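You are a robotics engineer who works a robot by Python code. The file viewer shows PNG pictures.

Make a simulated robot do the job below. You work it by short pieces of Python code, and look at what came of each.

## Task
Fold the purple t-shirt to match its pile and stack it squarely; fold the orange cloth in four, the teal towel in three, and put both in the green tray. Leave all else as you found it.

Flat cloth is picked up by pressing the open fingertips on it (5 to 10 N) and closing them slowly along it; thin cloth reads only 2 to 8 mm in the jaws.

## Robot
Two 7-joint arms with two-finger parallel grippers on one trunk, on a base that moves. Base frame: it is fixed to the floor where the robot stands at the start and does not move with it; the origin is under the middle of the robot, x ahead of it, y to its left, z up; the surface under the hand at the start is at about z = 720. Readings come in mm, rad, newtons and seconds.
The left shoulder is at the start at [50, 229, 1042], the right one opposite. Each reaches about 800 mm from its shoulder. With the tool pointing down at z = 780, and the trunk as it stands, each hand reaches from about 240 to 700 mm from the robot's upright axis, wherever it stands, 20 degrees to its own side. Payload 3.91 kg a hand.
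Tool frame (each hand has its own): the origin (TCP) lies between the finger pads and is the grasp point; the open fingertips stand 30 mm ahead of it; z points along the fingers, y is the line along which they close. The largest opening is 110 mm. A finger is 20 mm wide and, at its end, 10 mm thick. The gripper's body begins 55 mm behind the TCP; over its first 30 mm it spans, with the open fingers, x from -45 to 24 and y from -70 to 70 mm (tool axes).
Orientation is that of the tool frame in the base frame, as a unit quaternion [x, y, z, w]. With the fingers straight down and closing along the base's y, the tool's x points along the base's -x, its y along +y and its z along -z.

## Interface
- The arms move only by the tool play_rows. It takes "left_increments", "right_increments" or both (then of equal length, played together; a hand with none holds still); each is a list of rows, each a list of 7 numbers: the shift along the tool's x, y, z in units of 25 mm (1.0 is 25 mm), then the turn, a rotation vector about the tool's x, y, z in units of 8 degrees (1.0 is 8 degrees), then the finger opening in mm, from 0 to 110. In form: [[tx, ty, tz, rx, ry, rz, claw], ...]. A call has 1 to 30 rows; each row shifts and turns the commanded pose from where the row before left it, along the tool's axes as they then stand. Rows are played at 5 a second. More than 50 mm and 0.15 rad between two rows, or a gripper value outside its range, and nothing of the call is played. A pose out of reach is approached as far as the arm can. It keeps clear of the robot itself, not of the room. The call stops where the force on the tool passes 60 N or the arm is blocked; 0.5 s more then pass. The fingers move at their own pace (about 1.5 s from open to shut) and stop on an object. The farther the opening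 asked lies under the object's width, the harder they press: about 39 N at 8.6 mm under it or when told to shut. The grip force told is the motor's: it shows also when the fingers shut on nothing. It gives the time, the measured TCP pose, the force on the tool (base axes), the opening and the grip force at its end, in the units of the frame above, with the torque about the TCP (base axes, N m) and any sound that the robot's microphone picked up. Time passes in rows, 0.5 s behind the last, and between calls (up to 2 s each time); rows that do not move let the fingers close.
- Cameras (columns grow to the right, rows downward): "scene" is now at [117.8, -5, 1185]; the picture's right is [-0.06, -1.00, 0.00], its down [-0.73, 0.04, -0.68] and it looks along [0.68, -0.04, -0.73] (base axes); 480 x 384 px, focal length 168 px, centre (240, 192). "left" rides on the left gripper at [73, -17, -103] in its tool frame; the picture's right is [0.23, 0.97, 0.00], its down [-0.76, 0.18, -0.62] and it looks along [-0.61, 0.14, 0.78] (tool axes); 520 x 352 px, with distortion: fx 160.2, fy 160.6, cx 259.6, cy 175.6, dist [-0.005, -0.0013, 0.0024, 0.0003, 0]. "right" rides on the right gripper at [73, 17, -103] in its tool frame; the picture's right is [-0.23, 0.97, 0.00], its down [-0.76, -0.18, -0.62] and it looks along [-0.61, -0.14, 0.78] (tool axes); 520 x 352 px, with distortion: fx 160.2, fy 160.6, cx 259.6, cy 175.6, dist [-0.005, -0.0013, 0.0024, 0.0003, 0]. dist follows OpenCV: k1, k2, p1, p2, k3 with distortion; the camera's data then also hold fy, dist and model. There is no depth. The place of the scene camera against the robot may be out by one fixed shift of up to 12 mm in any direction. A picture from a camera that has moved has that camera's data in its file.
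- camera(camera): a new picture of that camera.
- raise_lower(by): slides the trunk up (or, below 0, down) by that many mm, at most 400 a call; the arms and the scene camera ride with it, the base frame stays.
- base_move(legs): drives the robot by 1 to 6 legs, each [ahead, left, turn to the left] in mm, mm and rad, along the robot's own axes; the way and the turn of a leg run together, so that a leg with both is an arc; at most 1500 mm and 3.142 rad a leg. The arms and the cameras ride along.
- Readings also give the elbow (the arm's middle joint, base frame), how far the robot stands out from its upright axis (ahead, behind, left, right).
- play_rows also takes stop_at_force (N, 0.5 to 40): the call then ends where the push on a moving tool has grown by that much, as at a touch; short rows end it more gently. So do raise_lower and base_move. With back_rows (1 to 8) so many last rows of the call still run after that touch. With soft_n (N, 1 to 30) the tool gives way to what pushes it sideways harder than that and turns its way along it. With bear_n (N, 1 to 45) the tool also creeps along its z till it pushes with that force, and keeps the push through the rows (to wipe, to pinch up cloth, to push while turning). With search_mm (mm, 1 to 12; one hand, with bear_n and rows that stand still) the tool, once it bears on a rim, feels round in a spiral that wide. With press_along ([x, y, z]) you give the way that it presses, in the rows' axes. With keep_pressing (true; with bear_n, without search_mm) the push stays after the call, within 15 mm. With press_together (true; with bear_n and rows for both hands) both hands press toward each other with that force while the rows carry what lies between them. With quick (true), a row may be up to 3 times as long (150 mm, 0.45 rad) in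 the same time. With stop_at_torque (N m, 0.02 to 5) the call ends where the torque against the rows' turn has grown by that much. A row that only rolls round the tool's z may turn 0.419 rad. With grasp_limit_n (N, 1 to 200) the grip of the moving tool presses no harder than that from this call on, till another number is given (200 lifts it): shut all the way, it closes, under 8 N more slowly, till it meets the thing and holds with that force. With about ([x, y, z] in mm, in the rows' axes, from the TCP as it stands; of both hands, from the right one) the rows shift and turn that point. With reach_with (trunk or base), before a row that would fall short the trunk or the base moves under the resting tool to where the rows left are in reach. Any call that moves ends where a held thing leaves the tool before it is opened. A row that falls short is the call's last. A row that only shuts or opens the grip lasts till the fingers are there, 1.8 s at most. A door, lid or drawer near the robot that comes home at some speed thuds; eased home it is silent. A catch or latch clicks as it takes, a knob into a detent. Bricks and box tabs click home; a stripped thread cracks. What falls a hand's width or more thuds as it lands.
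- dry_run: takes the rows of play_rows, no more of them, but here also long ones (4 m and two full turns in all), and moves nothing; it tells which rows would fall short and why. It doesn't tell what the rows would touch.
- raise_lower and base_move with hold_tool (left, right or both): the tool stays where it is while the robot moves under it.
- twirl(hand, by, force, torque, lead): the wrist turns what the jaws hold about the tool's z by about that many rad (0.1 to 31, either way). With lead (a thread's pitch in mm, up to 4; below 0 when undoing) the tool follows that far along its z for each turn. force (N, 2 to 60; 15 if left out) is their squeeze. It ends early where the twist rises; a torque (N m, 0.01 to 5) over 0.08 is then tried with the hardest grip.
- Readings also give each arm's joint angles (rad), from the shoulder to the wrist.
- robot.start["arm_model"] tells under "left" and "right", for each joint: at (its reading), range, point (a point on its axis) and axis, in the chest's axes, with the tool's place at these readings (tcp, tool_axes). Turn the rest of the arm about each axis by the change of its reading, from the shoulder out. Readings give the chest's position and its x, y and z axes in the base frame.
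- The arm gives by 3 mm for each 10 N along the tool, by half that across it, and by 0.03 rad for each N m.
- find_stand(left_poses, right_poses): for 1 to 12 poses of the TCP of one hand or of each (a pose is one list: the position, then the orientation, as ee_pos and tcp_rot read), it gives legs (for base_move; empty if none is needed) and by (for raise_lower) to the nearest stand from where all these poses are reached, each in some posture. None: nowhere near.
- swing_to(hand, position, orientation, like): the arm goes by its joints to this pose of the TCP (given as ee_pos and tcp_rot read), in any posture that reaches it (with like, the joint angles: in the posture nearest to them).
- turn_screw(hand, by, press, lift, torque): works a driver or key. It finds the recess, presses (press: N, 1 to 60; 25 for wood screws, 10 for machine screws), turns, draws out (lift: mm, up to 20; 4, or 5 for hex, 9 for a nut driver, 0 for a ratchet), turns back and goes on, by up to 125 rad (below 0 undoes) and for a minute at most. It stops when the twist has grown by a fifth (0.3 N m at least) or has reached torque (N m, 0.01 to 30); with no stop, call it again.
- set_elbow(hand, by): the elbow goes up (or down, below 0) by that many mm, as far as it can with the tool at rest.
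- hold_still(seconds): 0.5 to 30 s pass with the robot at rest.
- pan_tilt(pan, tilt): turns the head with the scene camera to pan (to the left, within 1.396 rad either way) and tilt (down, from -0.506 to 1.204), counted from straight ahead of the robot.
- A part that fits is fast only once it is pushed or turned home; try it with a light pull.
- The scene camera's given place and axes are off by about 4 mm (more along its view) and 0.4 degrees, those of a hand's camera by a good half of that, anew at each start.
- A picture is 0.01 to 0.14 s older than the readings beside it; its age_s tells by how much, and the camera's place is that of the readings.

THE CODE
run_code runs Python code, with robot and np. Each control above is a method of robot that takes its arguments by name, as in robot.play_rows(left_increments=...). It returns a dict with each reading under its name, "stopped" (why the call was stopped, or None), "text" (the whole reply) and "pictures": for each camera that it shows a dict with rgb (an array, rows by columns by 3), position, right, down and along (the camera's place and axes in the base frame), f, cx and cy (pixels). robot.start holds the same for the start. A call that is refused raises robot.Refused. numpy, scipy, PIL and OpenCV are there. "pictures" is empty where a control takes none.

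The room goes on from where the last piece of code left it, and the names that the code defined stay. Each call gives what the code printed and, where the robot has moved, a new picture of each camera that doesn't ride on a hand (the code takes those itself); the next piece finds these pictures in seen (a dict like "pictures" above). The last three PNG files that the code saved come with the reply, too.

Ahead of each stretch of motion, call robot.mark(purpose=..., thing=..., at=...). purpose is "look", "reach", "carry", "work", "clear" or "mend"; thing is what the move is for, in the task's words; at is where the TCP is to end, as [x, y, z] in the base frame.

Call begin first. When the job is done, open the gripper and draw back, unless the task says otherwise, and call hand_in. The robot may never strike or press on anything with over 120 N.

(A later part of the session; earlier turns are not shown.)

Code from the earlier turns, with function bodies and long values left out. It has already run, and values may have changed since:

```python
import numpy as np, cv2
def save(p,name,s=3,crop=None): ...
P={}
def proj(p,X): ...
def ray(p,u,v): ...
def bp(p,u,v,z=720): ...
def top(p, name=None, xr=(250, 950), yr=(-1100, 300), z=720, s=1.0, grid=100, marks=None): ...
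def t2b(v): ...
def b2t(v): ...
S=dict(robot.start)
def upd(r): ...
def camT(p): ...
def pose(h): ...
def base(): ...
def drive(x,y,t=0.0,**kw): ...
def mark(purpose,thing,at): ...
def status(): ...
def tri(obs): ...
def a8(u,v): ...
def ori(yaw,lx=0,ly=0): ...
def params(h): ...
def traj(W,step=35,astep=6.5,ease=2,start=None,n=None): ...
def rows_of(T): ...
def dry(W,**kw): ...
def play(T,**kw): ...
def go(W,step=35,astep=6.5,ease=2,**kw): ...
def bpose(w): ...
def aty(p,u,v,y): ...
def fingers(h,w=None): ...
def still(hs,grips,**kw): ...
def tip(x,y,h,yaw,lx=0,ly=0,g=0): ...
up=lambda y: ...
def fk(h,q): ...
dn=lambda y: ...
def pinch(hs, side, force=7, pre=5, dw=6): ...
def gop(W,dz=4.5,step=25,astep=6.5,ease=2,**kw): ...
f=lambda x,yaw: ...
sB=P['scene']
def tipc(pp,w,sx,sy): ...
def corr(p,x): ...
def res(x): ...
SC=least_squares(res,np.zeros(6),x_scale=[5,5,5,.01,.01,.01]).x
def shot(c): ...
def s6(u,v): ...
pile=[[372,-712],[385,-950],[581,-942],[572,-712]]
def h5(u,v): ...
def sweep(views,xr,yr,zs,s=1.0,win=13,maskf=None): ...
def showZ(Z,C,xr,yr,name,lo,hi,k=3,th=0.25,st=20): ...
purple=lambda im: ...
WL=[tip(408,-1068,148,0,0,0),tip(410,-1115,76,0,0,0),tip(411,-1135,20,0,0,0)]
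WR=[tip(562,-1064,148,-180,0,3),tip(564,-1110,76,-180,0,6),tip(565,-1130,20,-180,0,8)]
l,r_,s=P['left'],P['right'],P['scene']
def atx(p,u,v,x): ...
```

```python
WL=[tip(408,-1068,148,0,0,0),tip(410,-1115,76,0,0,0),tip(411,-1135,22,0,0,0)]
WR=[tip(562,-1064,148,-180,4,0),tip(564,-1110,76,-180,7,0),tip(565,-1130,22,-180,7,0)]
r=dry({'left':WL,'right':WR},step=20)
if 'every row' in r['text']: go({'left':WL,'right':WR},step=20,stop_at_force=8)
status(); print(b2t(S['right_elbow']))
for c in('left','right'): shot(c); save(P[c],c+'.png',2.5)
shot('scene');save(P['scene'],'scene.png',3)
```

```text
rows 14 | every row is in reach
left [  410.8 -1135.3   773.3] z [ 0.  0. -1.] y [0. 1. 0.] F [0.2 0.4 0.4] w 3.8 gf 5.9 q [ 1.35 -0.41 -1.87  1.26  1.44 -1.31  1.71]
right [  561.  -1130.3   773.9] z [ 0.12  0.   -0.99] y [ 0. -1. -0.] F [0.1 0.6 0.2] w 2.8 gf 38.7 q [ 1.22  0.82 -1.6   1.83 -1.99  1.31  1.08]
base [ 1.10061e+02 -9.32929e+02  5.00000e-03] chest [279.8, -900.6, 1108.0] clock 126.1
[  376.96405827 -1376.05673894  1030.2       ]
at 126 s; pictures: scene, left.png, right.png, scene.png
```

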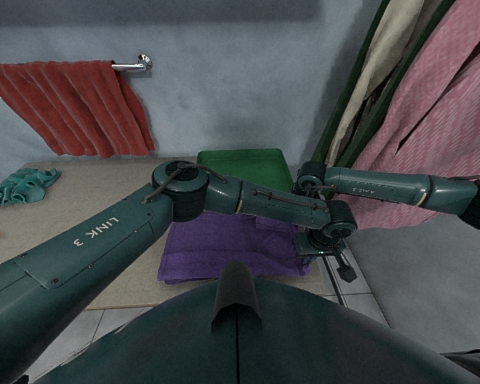

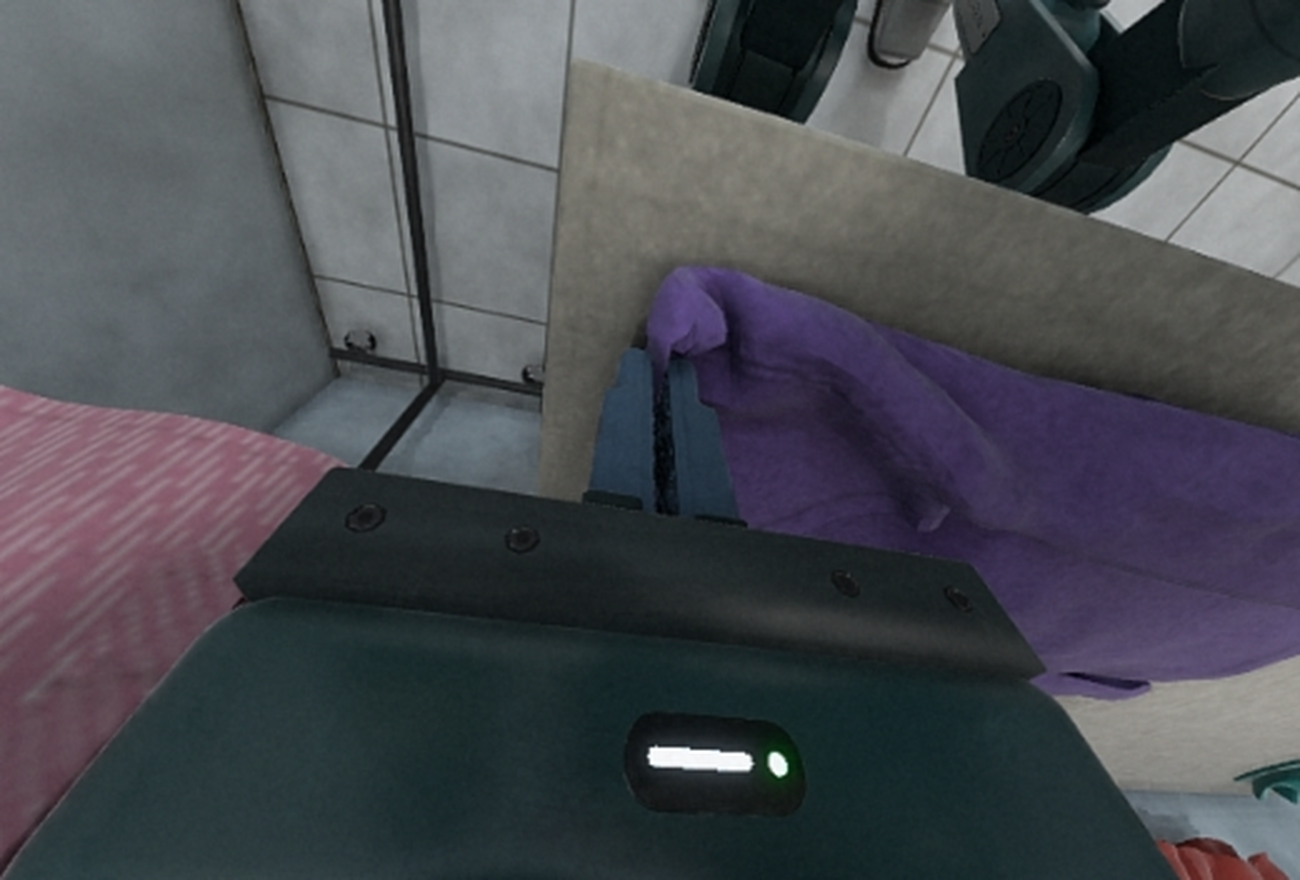

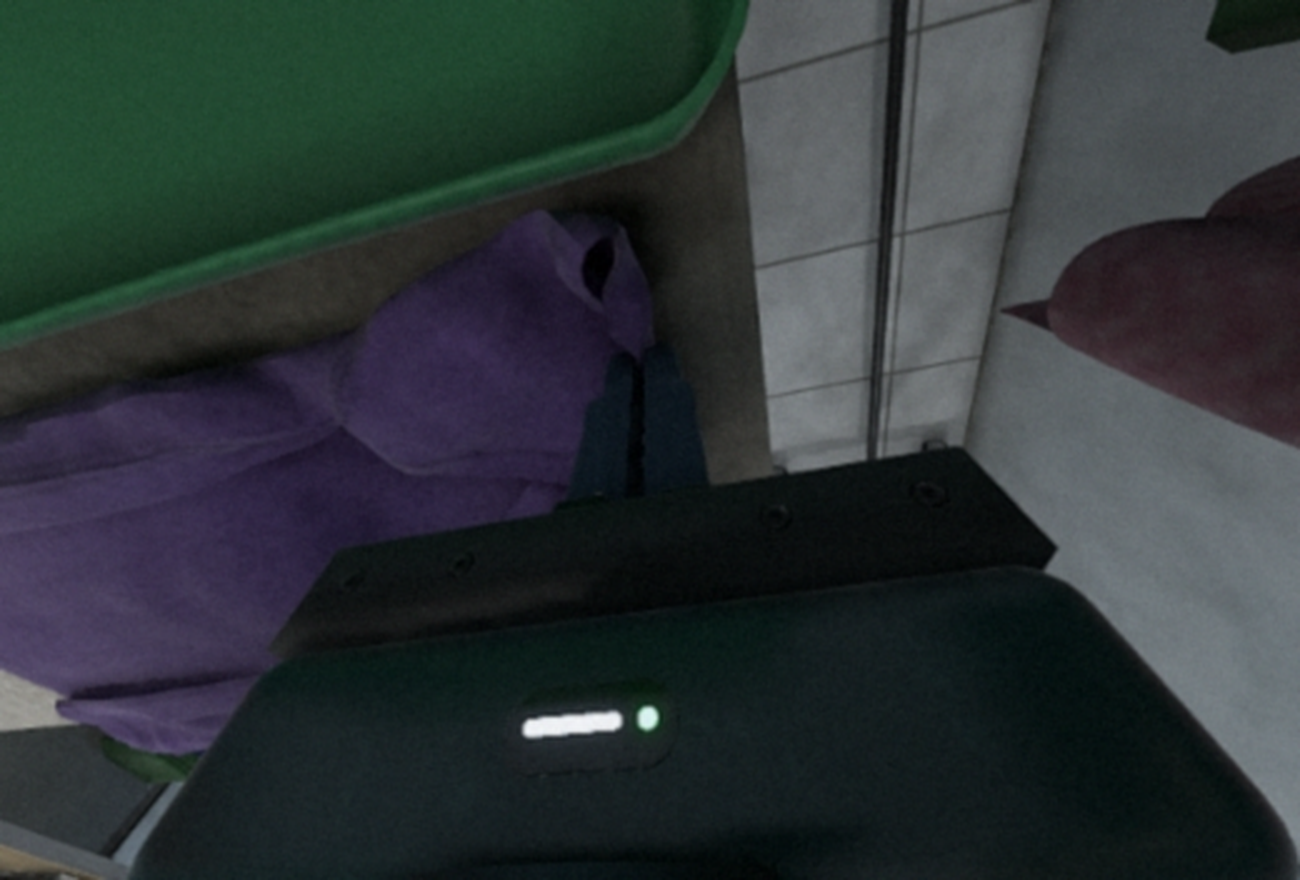

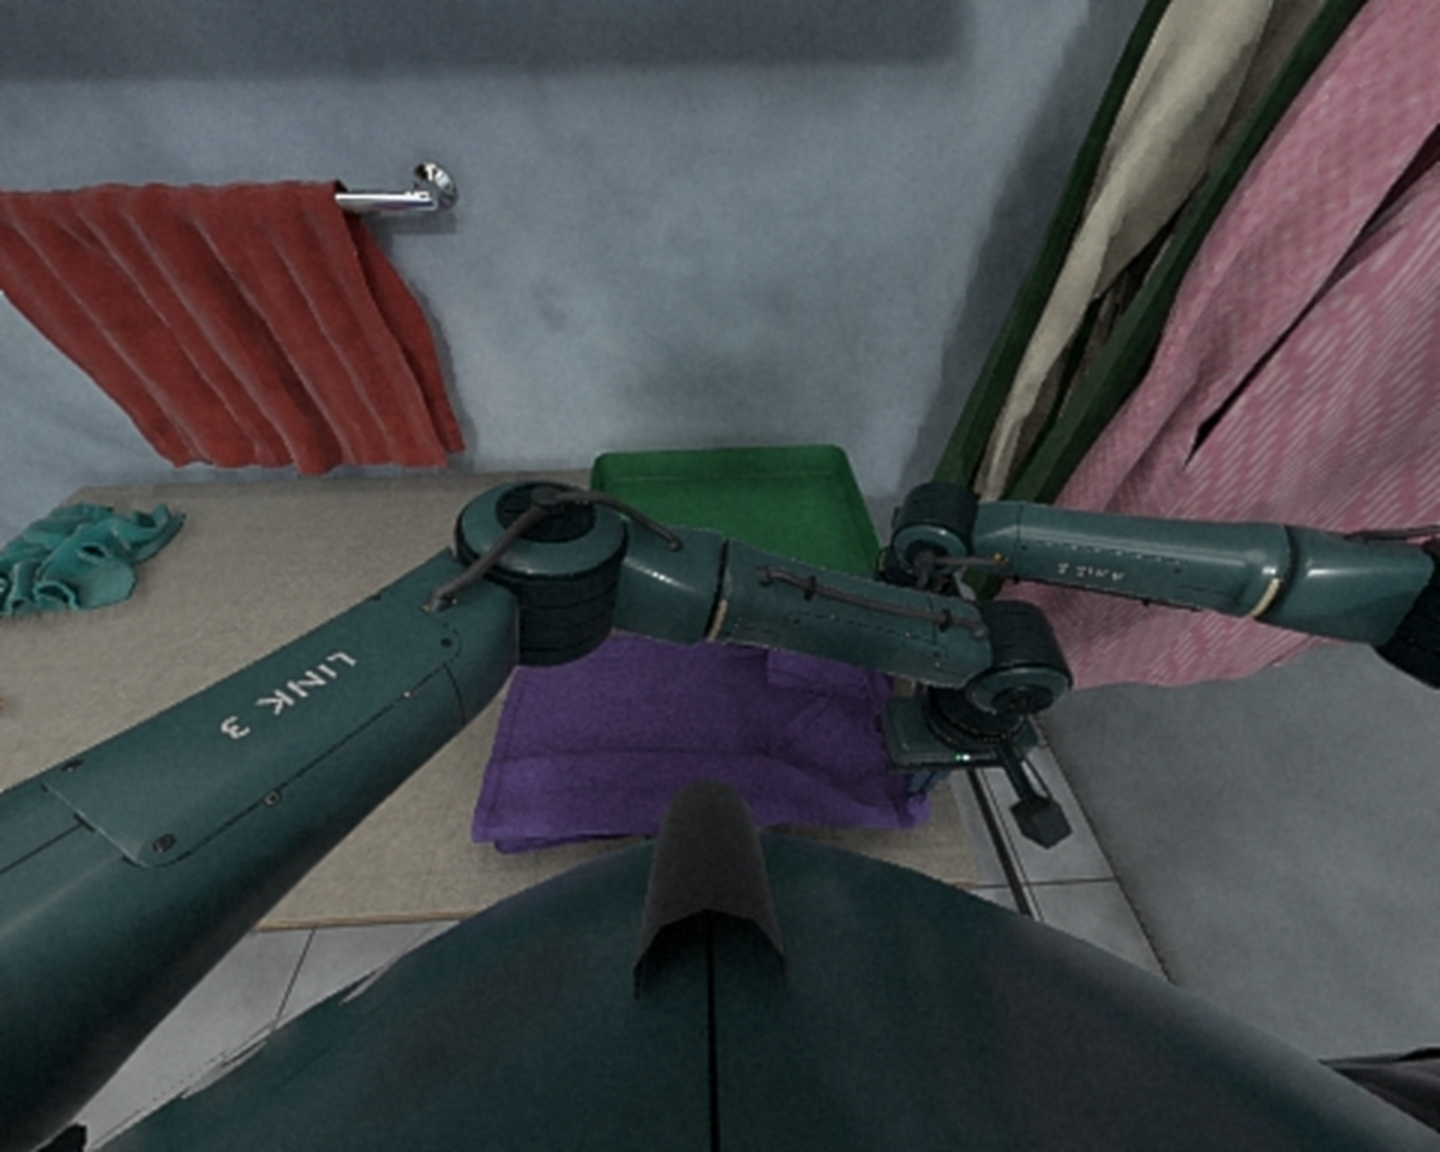

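```python
WL=[tip(411,-1147,22,0,0,-4,26),tip(411,-1162,22,0,0,-9,30),tip(411,-1165,40,0,0,-10,34),tip(415,-1140,95,0,0,-6,40)]
WR=[tip(565,-1142,22,-180,7,-4,26),tip(565,-1157,22,-180,7,-9,30),tip(565,-1160,40,-180,7,-10,34),tip(565,-1138,95,-180,5,-6,40)]
r=dry({'left':WL,'right':WR},step=13)
if 'every row' in r['text']:
    go({'left':WL,'right':WR},step=13)
    WL=[tip(440,-950,125,-30,0,0,40),tip(520,-720,120,-90,0,0,44)]
    WR=[tip(545,-1100,120,-150,0,0,40),tip(490,-1050,115,-90,0,0,44)]
    r=dry({'left':WL,'right':WR})
    if 'every row' in r['text']: go({'left':WL,'right':WR})
status(); print(b2t(S['right_elbow']))
for c in('left','right'): shot(c); save(P[c],c+'.png',2.5)
shot('scene');save(P['scene'],'scene.png',6,(130,170,350,310))
```

```text
rows 10 | every row is in reach
rows 17 | every row is in reach
left [ 520.6 -719.2  870.4] z [-0.   -0.01 -1.  ] y [ 1.  0. -0.] F [-0.1  0.2  0.2] w 43.3 gf 0.0 q [ 1.64  0.93 -1.81  2.    1.54 -1.38 -0.5 ]
right [  490.9 -1050.2   866.6] z [-0.  0. -1.] y [ 1. -0. -0.] F [ 0.3 -0.1  0.5] w 45.0 gf 0.0 q [ 1.42  0.67 -1.58  2.05 -1.72  1.53 -0.18]
base [ 1.10061e+02 -9.32929e+02  5.00000e-03] chest [279.9, -900.6, 1108.4] clock 132.4
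[  416.07120497 -1341.46366048  1070.2       ]
at 132 s; pictures: scene, left.png, right.png, scene.png
```

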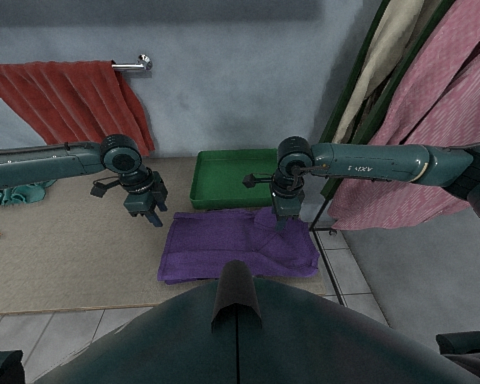

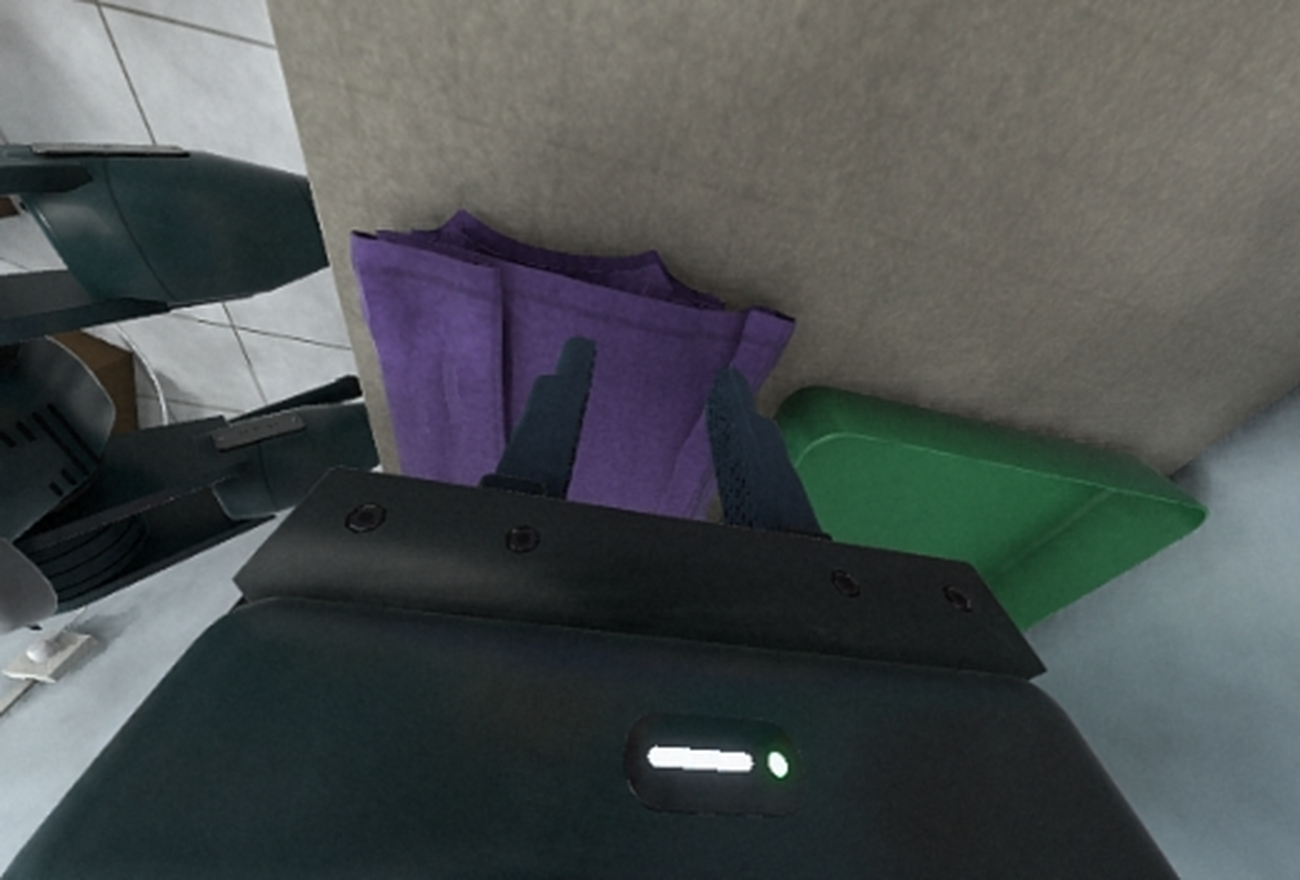

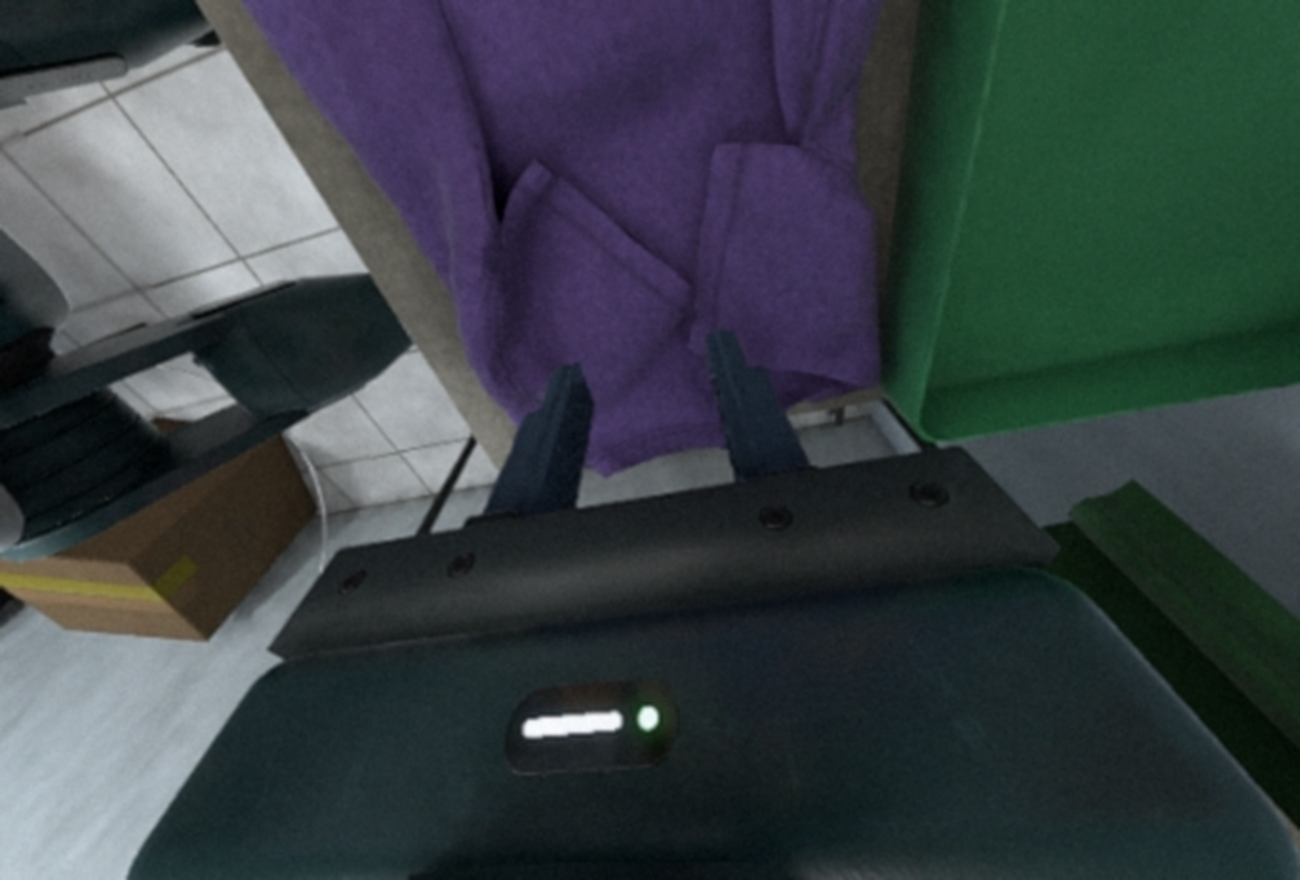

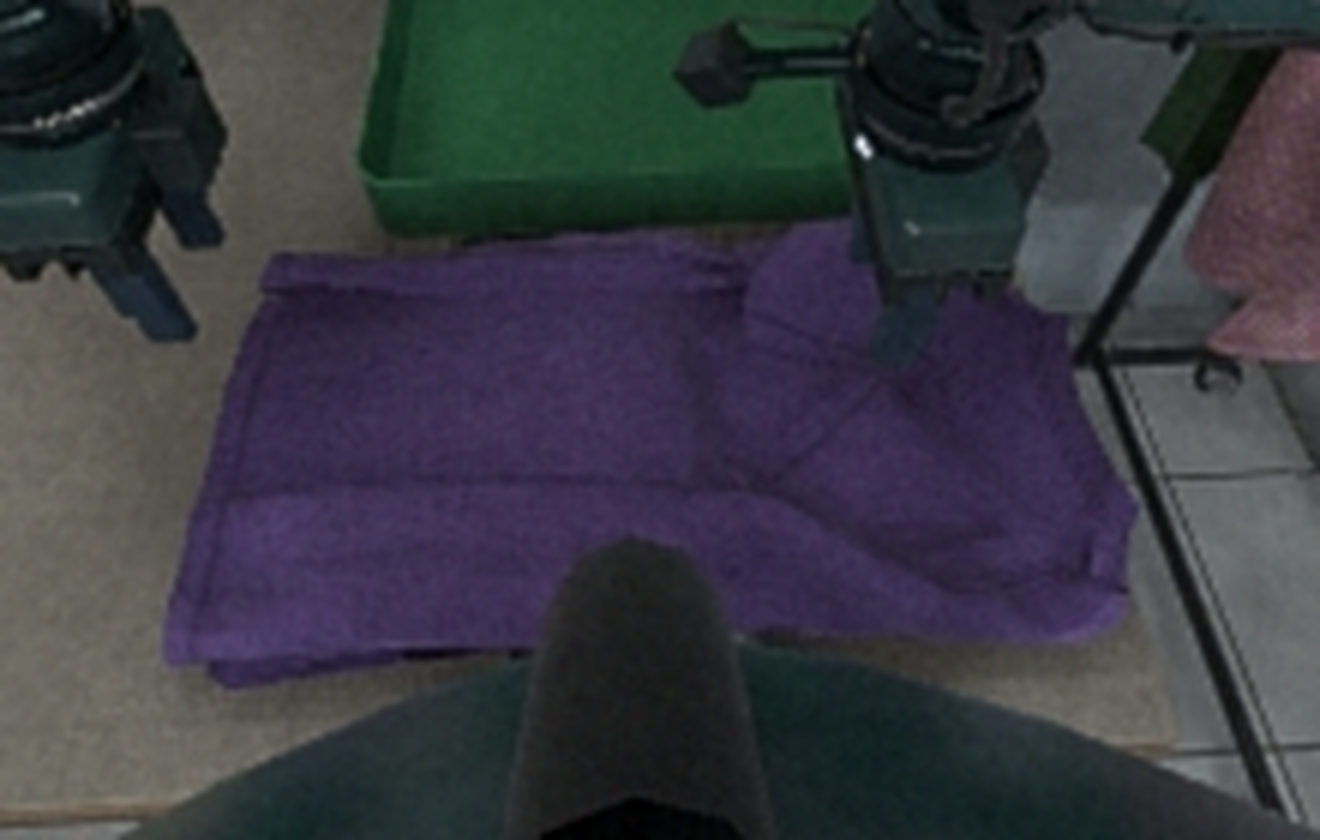

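```python
P8=dict(P); l,r_,s=P['left'],P['right'],P['scene']
def s7(u,v): return (130+u/6,170+v/6)
print('hem near',tri([(l,352/2.5,233/2.5),(s,*s7(166,664))]))
print('near flap corner',tri([(l,499/2.5,268/2.5),(s,*s7(197,503))]))
print('far flap corner',tri([(l,750/2.5,309/2.5),(s,*s7(262,292))]))
print('far hem fold',tri([(l,795/2.5,320/2.5),(s,*s7(272,257))]))
print('pile neck',bp(l,462/2.5,209/2.5,730),bp(l,654/2.5,250/2.5,730))
print('far sleeve low corner',tri([(r_,714/2.5,144/2.5),(s,*s7(745,320))]))
print('far sleeve tip',bp(r_,690/2.5,347/2.5,735),'near sleeve tip',bp(r_,692/2.5,285/2.5,732),'near sleeve low',bp(r_,535/2.5,160/2.5,738))
print('near neck',tri([(r_,606/2.5,477/2.5),(s,*s7(1139,512))]))
print('far shoulder',bp(r_,878/2.5,385/2.5,740))
top(s,'t1.png',xr=(330,680),yr=(-1220,-660),s=2.5,grid=25,z=745,marks=pile)
top(r_,'t2.png',xr=(330,680),yr=(-1220,-900),s=3,grid=25,z=735,marks=fingers('right'))
top(l,'t3.png',xr=(340,660),yr=(-860,-660),s=3,grid=20,z=748,marks=fingers('left'))
```

```text
hem near (array([ 371.9, -719.7,  762.1]), [[-0.2, -0.2], [0.1, -0.1]])
near flap corner (array([ 442.9, -717.7,  768.5]), [[-0.6, -0.6], [0.3, -0.2]])
far flap corner (array([ 576.5, -714.6,  751.5]), [[-0.1, -0.0], [0.0, -0.0]])
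far hem fold (array([ 603.7, -714.7,  750.2]), [[-0.5, -0.4], [0.1, -0.2]])
pile neck [ 412.74309202 -705.30689617  730.        ] [ 517.92688786 -701.9278631   730.        ]
far sleeve low corner (array([ 533.2, -993.5,  764.5]), [[0.1, 2.7], [-0.7, -0.0]])
far sleeve tip [  508.279951   -1093.44671501   735.        ] near sleeve tip [  515.99318187 -1056.62615177   732.        ] near sleeve low [ 452.48019587 -979.23274128  738.        ]
near neck (array([  424.3, -1187.1,   738.6]), [[0.1, 0.1], [-0.1, 0.1]])
far shoulder [  625.02836273 -1146.14575612   740.        ]
at 132 s; pictures: t1.png, t2.png, t3.png
```

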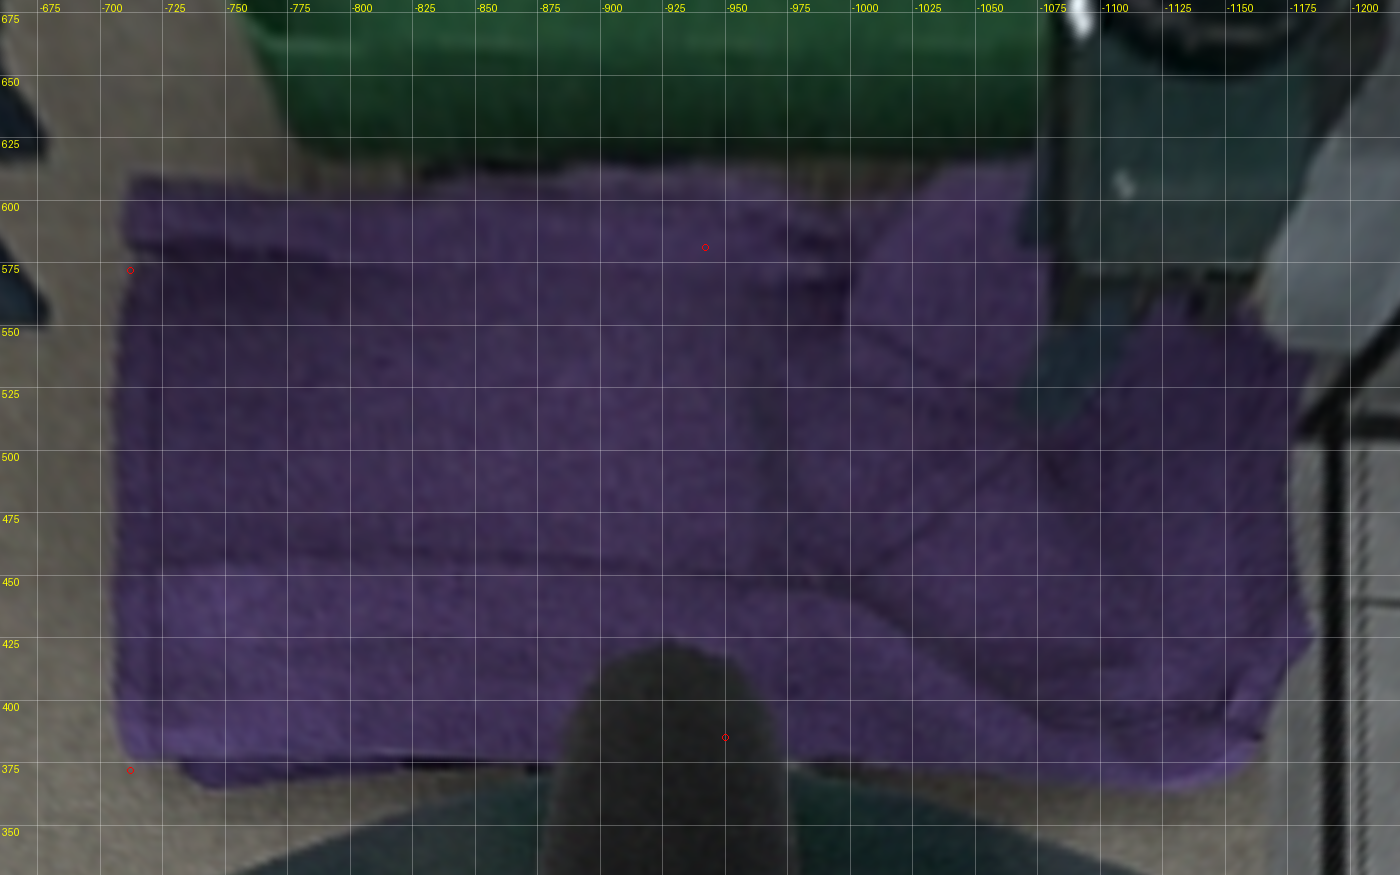

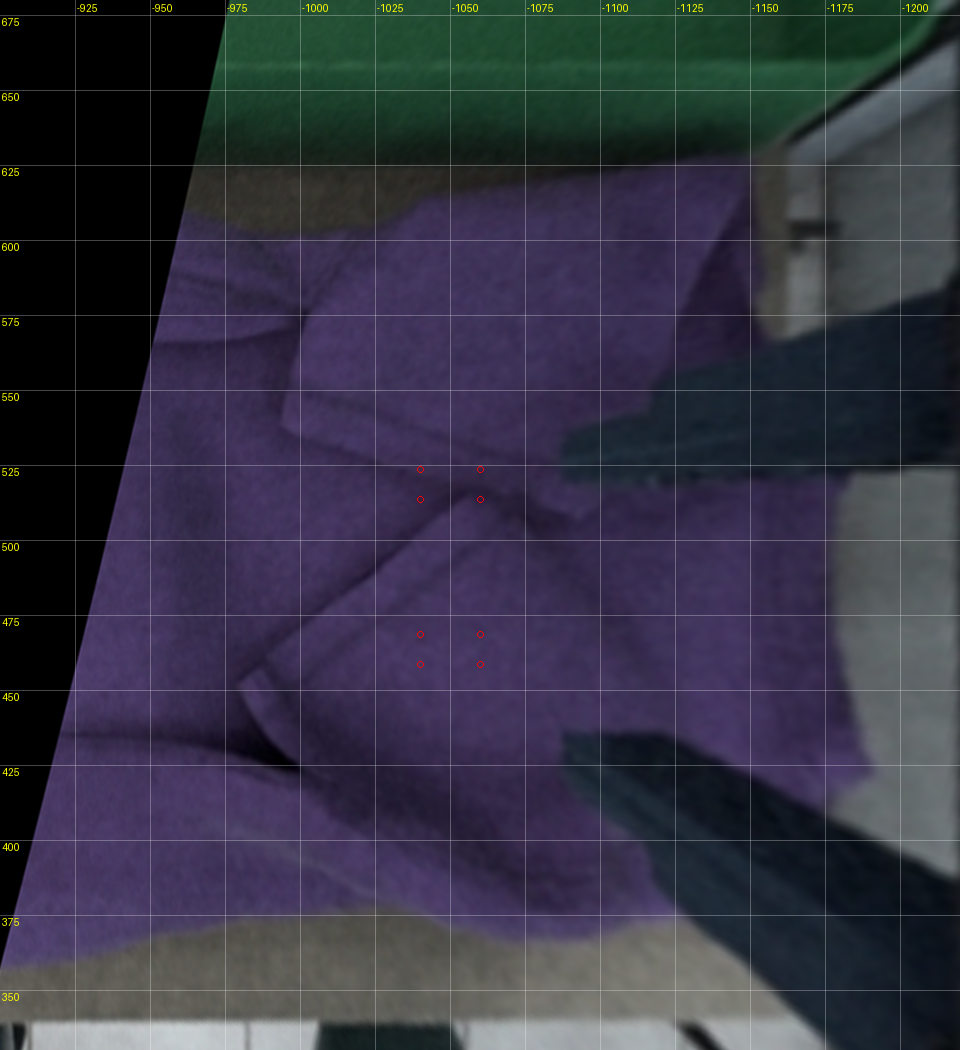

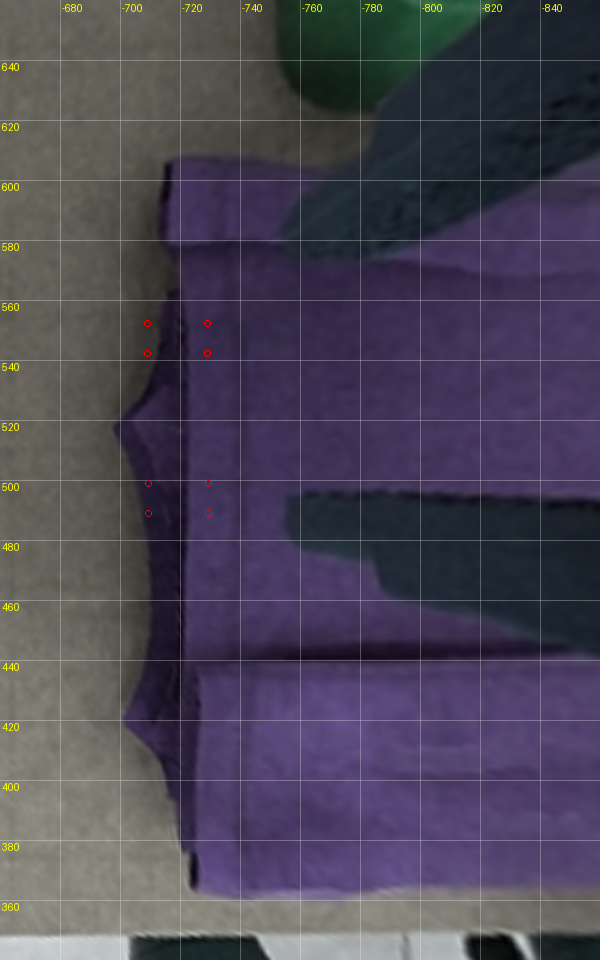

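```python
WL=[tip(575,-730,75,-90,0,0,46),tip(588,-731,55,-90,0,0,46)]
WR=[tip(490,-1039,35,-55,0,0,38),tip(490,-1039,7,-55,0,0,38)]
r=dry({'left':WL,'right':WR},step=20)
if 'every row' in r['text']:
    mark('mend','purple t-shirt',[490,-1039,759])
    go({'left':WL,'right':WR},step=20)
status(); print(b2t(S['right_elbow']))
for c in('left','right'): shot(c); save(P[c],c+'.png',5,(120,20,400,230))
top(P['right'],'t2.png',xr=(400,600),yr=(-1130,-960),s=4,grid=20,z=730,marks=fingers('right'))
```

```text
rows 10 | every row is in reach
left [ 587.4 -730.9  807.9] z [ 0.    0.01 -1.  ] y [1. 0. 0.] F [-0.3  0.2  0. ] w 46.3 gf 0.2 q [ 1.53  0.73 -1.87  1.66  1.5  -1.26 -0.62]
right [  489.9 -1039.1   759.2] z [ 0.  0. -1.] y [0.82 0.57 0.  ] F [0.1 0.2 0. ] w 39.0 gf 0.0 q [ 1.27  0.6  -1.74  1.92 -1.93  1.34 -0.79]
base [ 1.10061e+02 -9.32929e+02  5.00000e-03] chest [279.7, -900.3, 1107.3] clock 134.9
[  418.60931096 -1321.59489057  1023.8       ]
at 135 s; pictures: scene, left.png, right.png, t2.png
```

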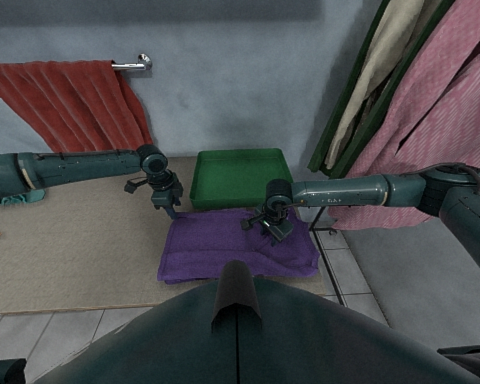

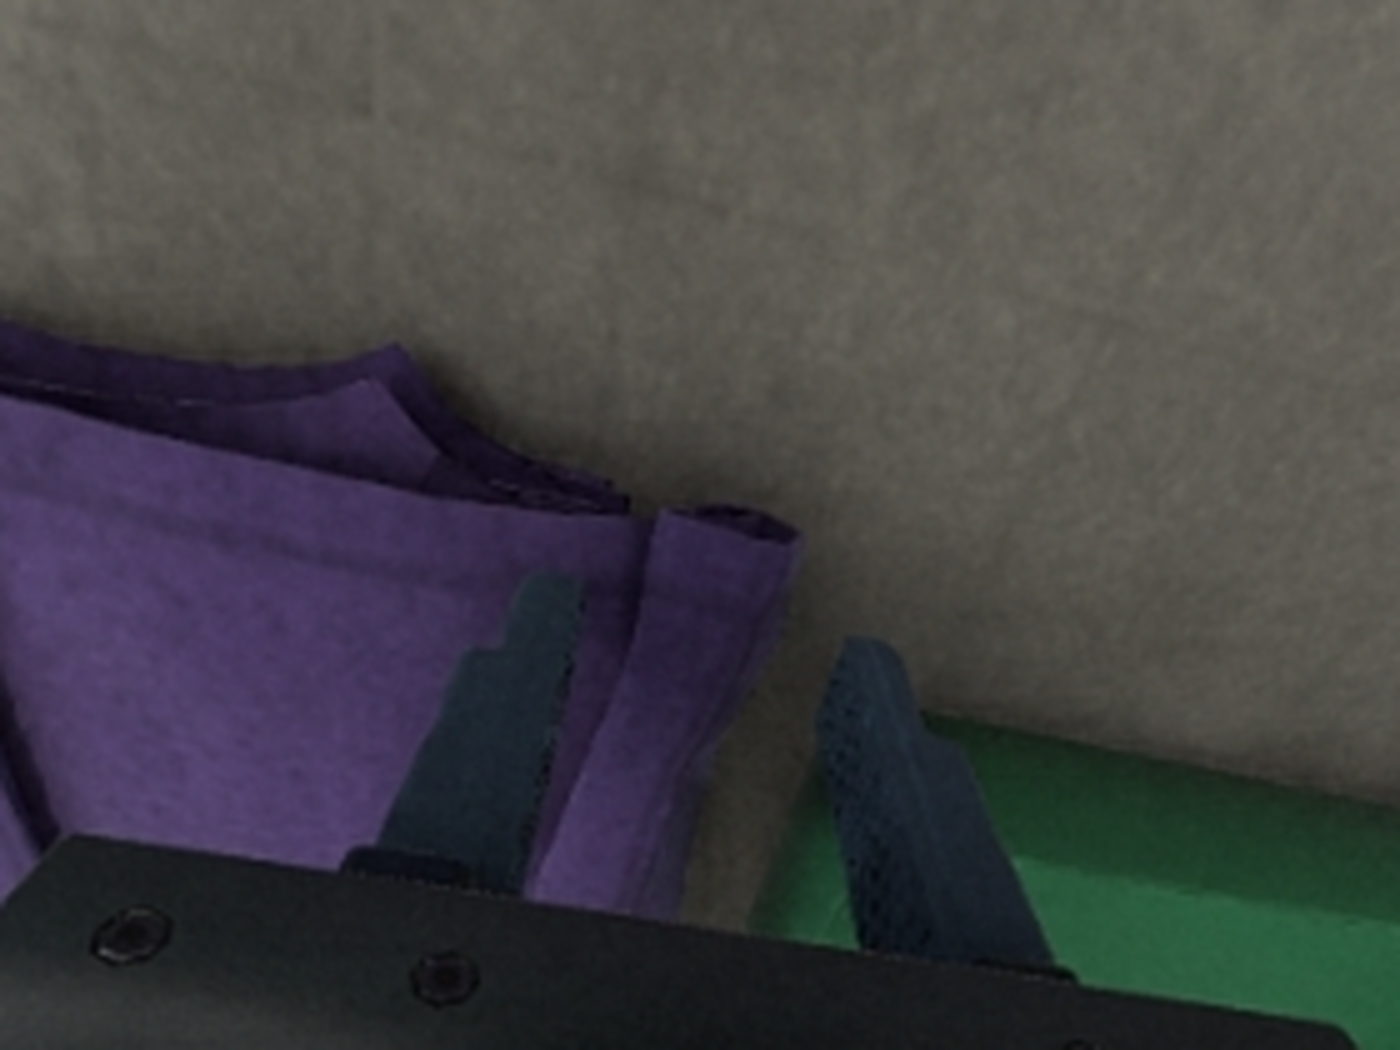

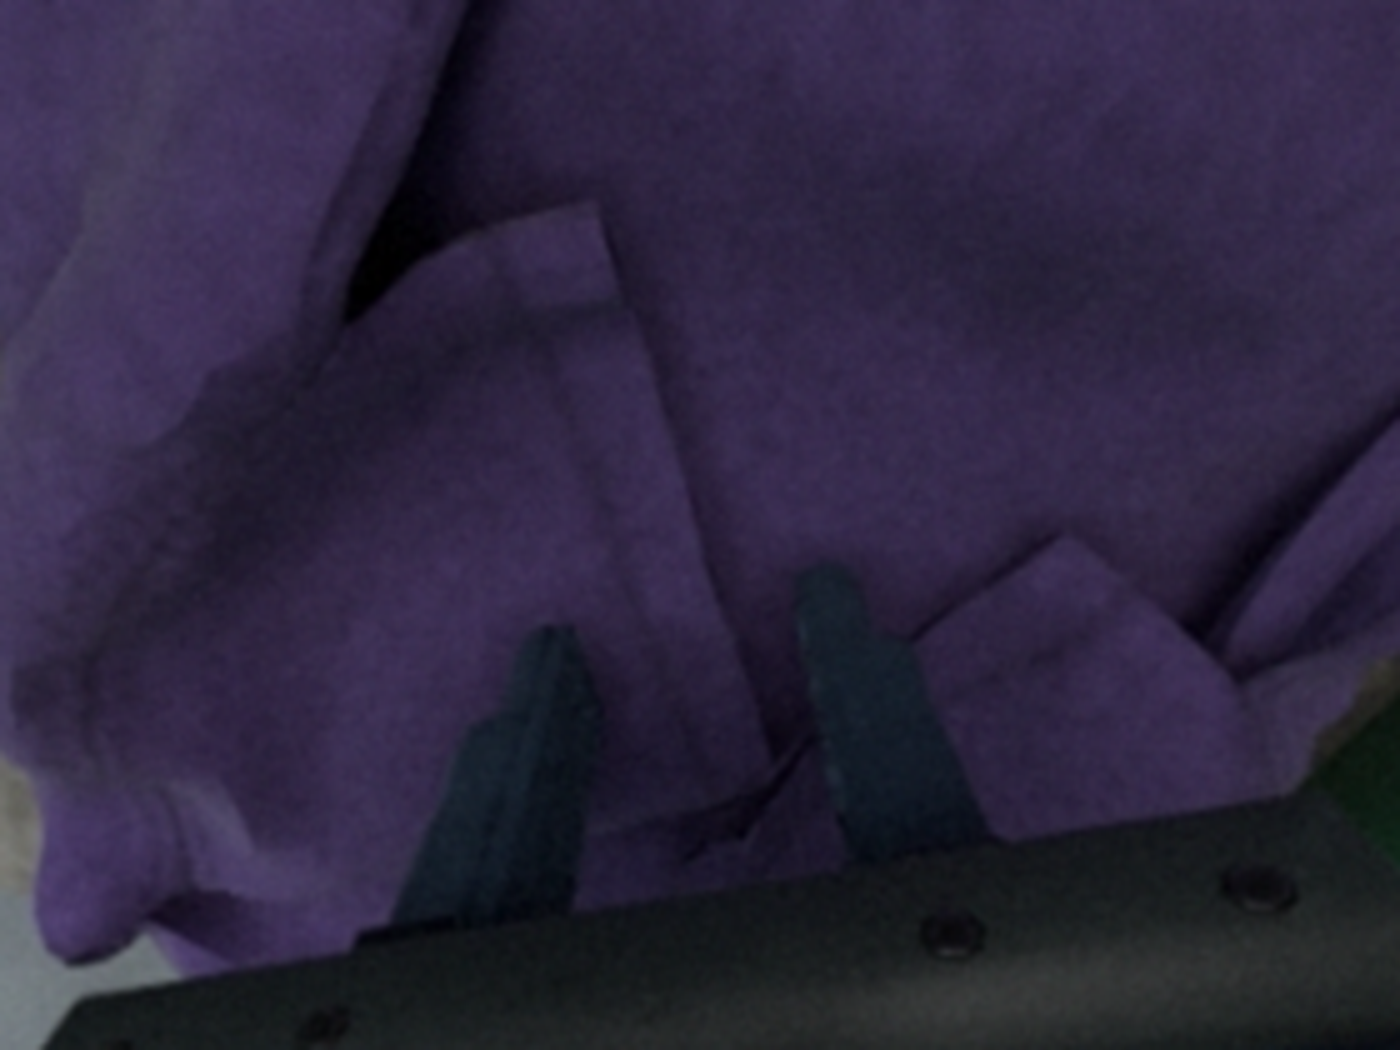

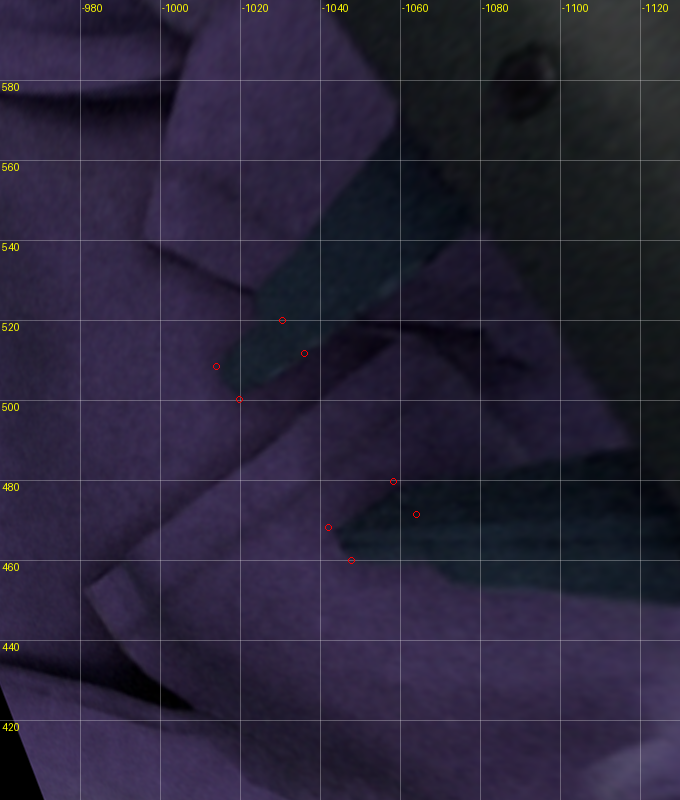

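```python
d=np.array([0.819,0.574]); c0=np.array([490,-1039.])
f=lambda k,h,g:tip(*(c0-d*k),h,-55,0,0,g)
go({'right':[f(0,4.8,38),f(6,4.8,26),f(12,4.8,14),f(17,4.8,0)]},step=3,ease=1)
still(['right'],[0,0]); status()
go({'right':[tip(482,-1049,20,-55,0,0,0)]},step=8,ease=1); status()
shot('right'); save(P['right'],'right.png',5,(120,20,400,230))
```

```text
left [ 587.4 -730.7  807.8] z [ 0.    0.01 -1.  ] y [1. 0. 0.] F [-0.2  0.2  0.1] w 46.3 gf 0.1 q [ 1.53  0.73 -1.87  1.66  1.5  -1.26 -0.62]
right [  476.6 -1048.8   757.3] z [ 0.  0. -1.] y [0.82 0.57 0.  ] F [0.3 0.3 0.1] w 1.7 gf 39.5 q [ 1.26  0.64 -1.76  1.97 -1.96  1.34 -0.78]
base [ 1.10061e+02 -9.32929e+02  5.00000e-03] chest [279.8, -900.3, 1107.3] clock 137.4
left [ 587.4 -730.7  807.8] z [ 0.    0.01 -1.  ] y [1. 0. 0.] F [-0.2  0.1  0.1] w 46.3 gf 0.1 q [ 1.53  0.73 -1.87  1.66  1.5  -1.26 -0.62]
right [  481.2 -1049.4   772. ] z [ 0.  0. -1.] y [0.82 0.57 0.  ] F [-0.2 -0.3  0.3] w 1.7 gf 38.4 q [ 1.28  0.64 -1.74  1.98 -1.92  1.36 -0.78]
base [ 1.10061e+02 -9.32929e+02  5.00000e-03] chest [279.7, -900.3, 1107.3] clock 138.5
at 138 s; pictures: scene, right.png
```

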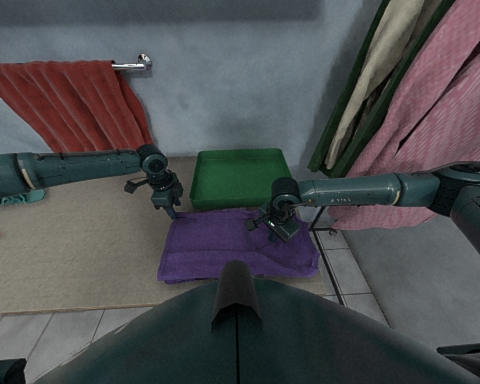

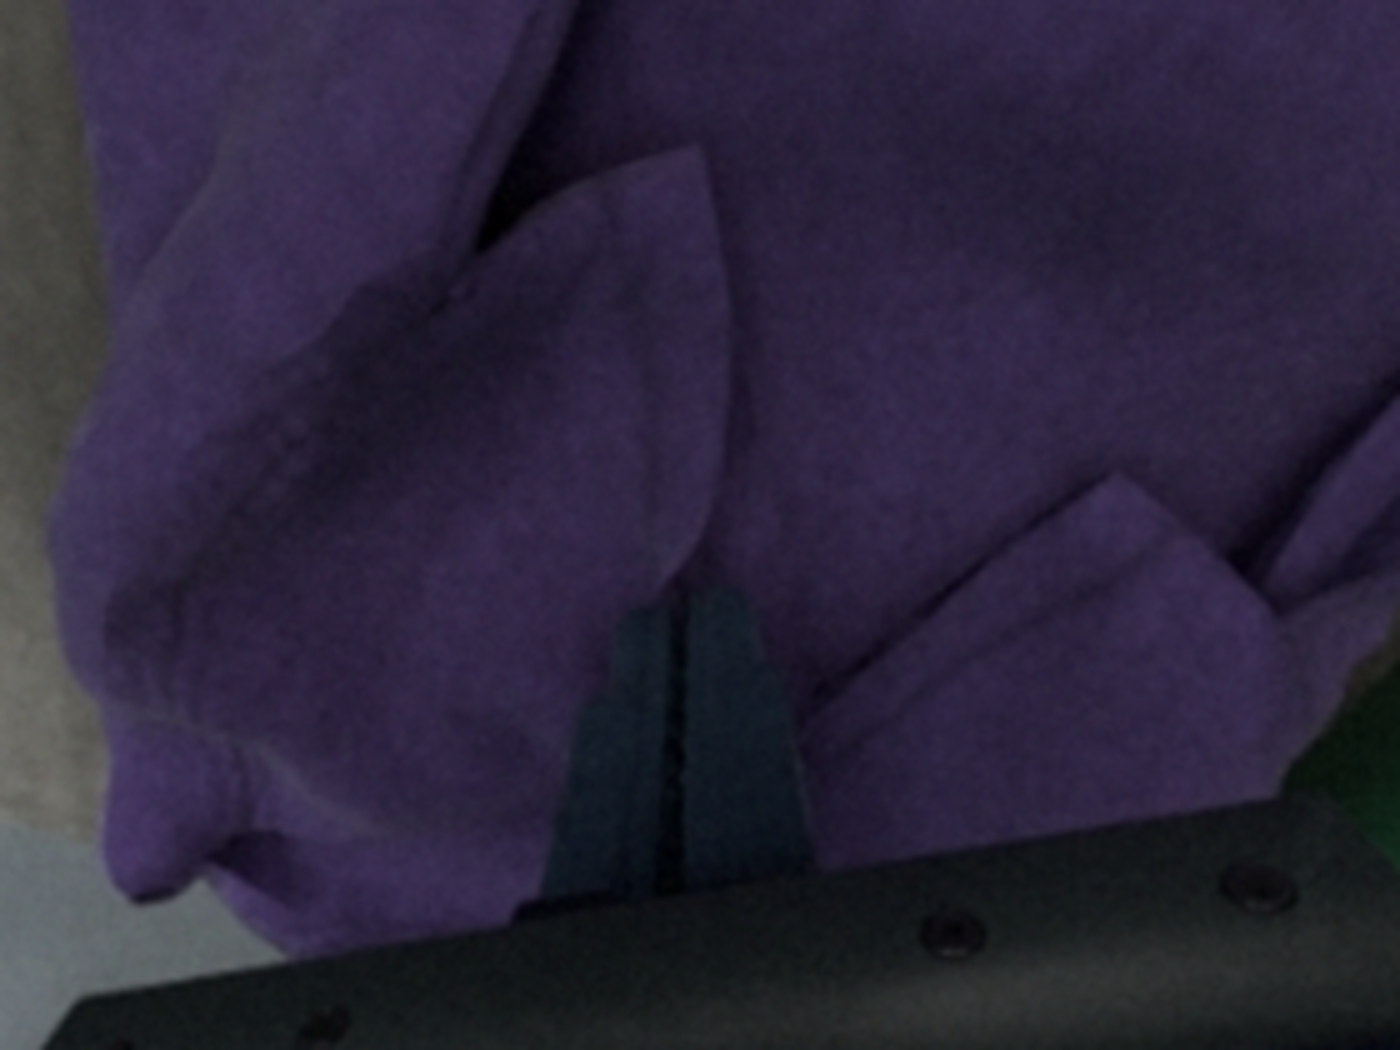

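```python
go({'right':[tip(500,-1045,11,-55,0,0,0),tip(528,-1040,7,-55,0,0,0)]},step=10,ease=1)
go({'right':[tip(533,-1037,8,-55,0,0,16),tip(532,-1040,30,-58,0,0,24),tip(515,-1070,60,-85,0,0,40)]},step=14,ease=1); status()
for c in('right','scene'): shot(c)
save(P['right'],'right.png',4,(110,10,410,230))
top(P['right'],'t2.png',xr=(340,660),yr=(-1200,-960),s=3.5,grid=20,z=732,marks=fingers('right'))
save(P['scene'],'scene.png',6,(130,170,350,310))
```

```text
left [ 587.4 -730.6  807.8] z [ 0.    0.01 -1.  ] y [1. 0. 0.] F [-0.4  0.3  0.1] w 46.3 gf 0.1 q [ 1.53  0.73 -1.87  1.67  1.5  -1.26 -0.62]
right [  514.8 -1069.4   811.6] z [-0.01 -0.   -1.  ] y [ 1.    0.08 -0.01] F [0.  0.1 0.1] w 38.5 gf 0.0 q [ 1.35  0.69 -1.65  1.93 -1.81  1.43 -0.39]
base [ 1.10061e+02 -9.32929e+02  5.00000e-03] chest [279.9, -900.5, 1106.7] clock 142.5
at 142 s; pictures: scene, right.png, t2.png, scene.png
```

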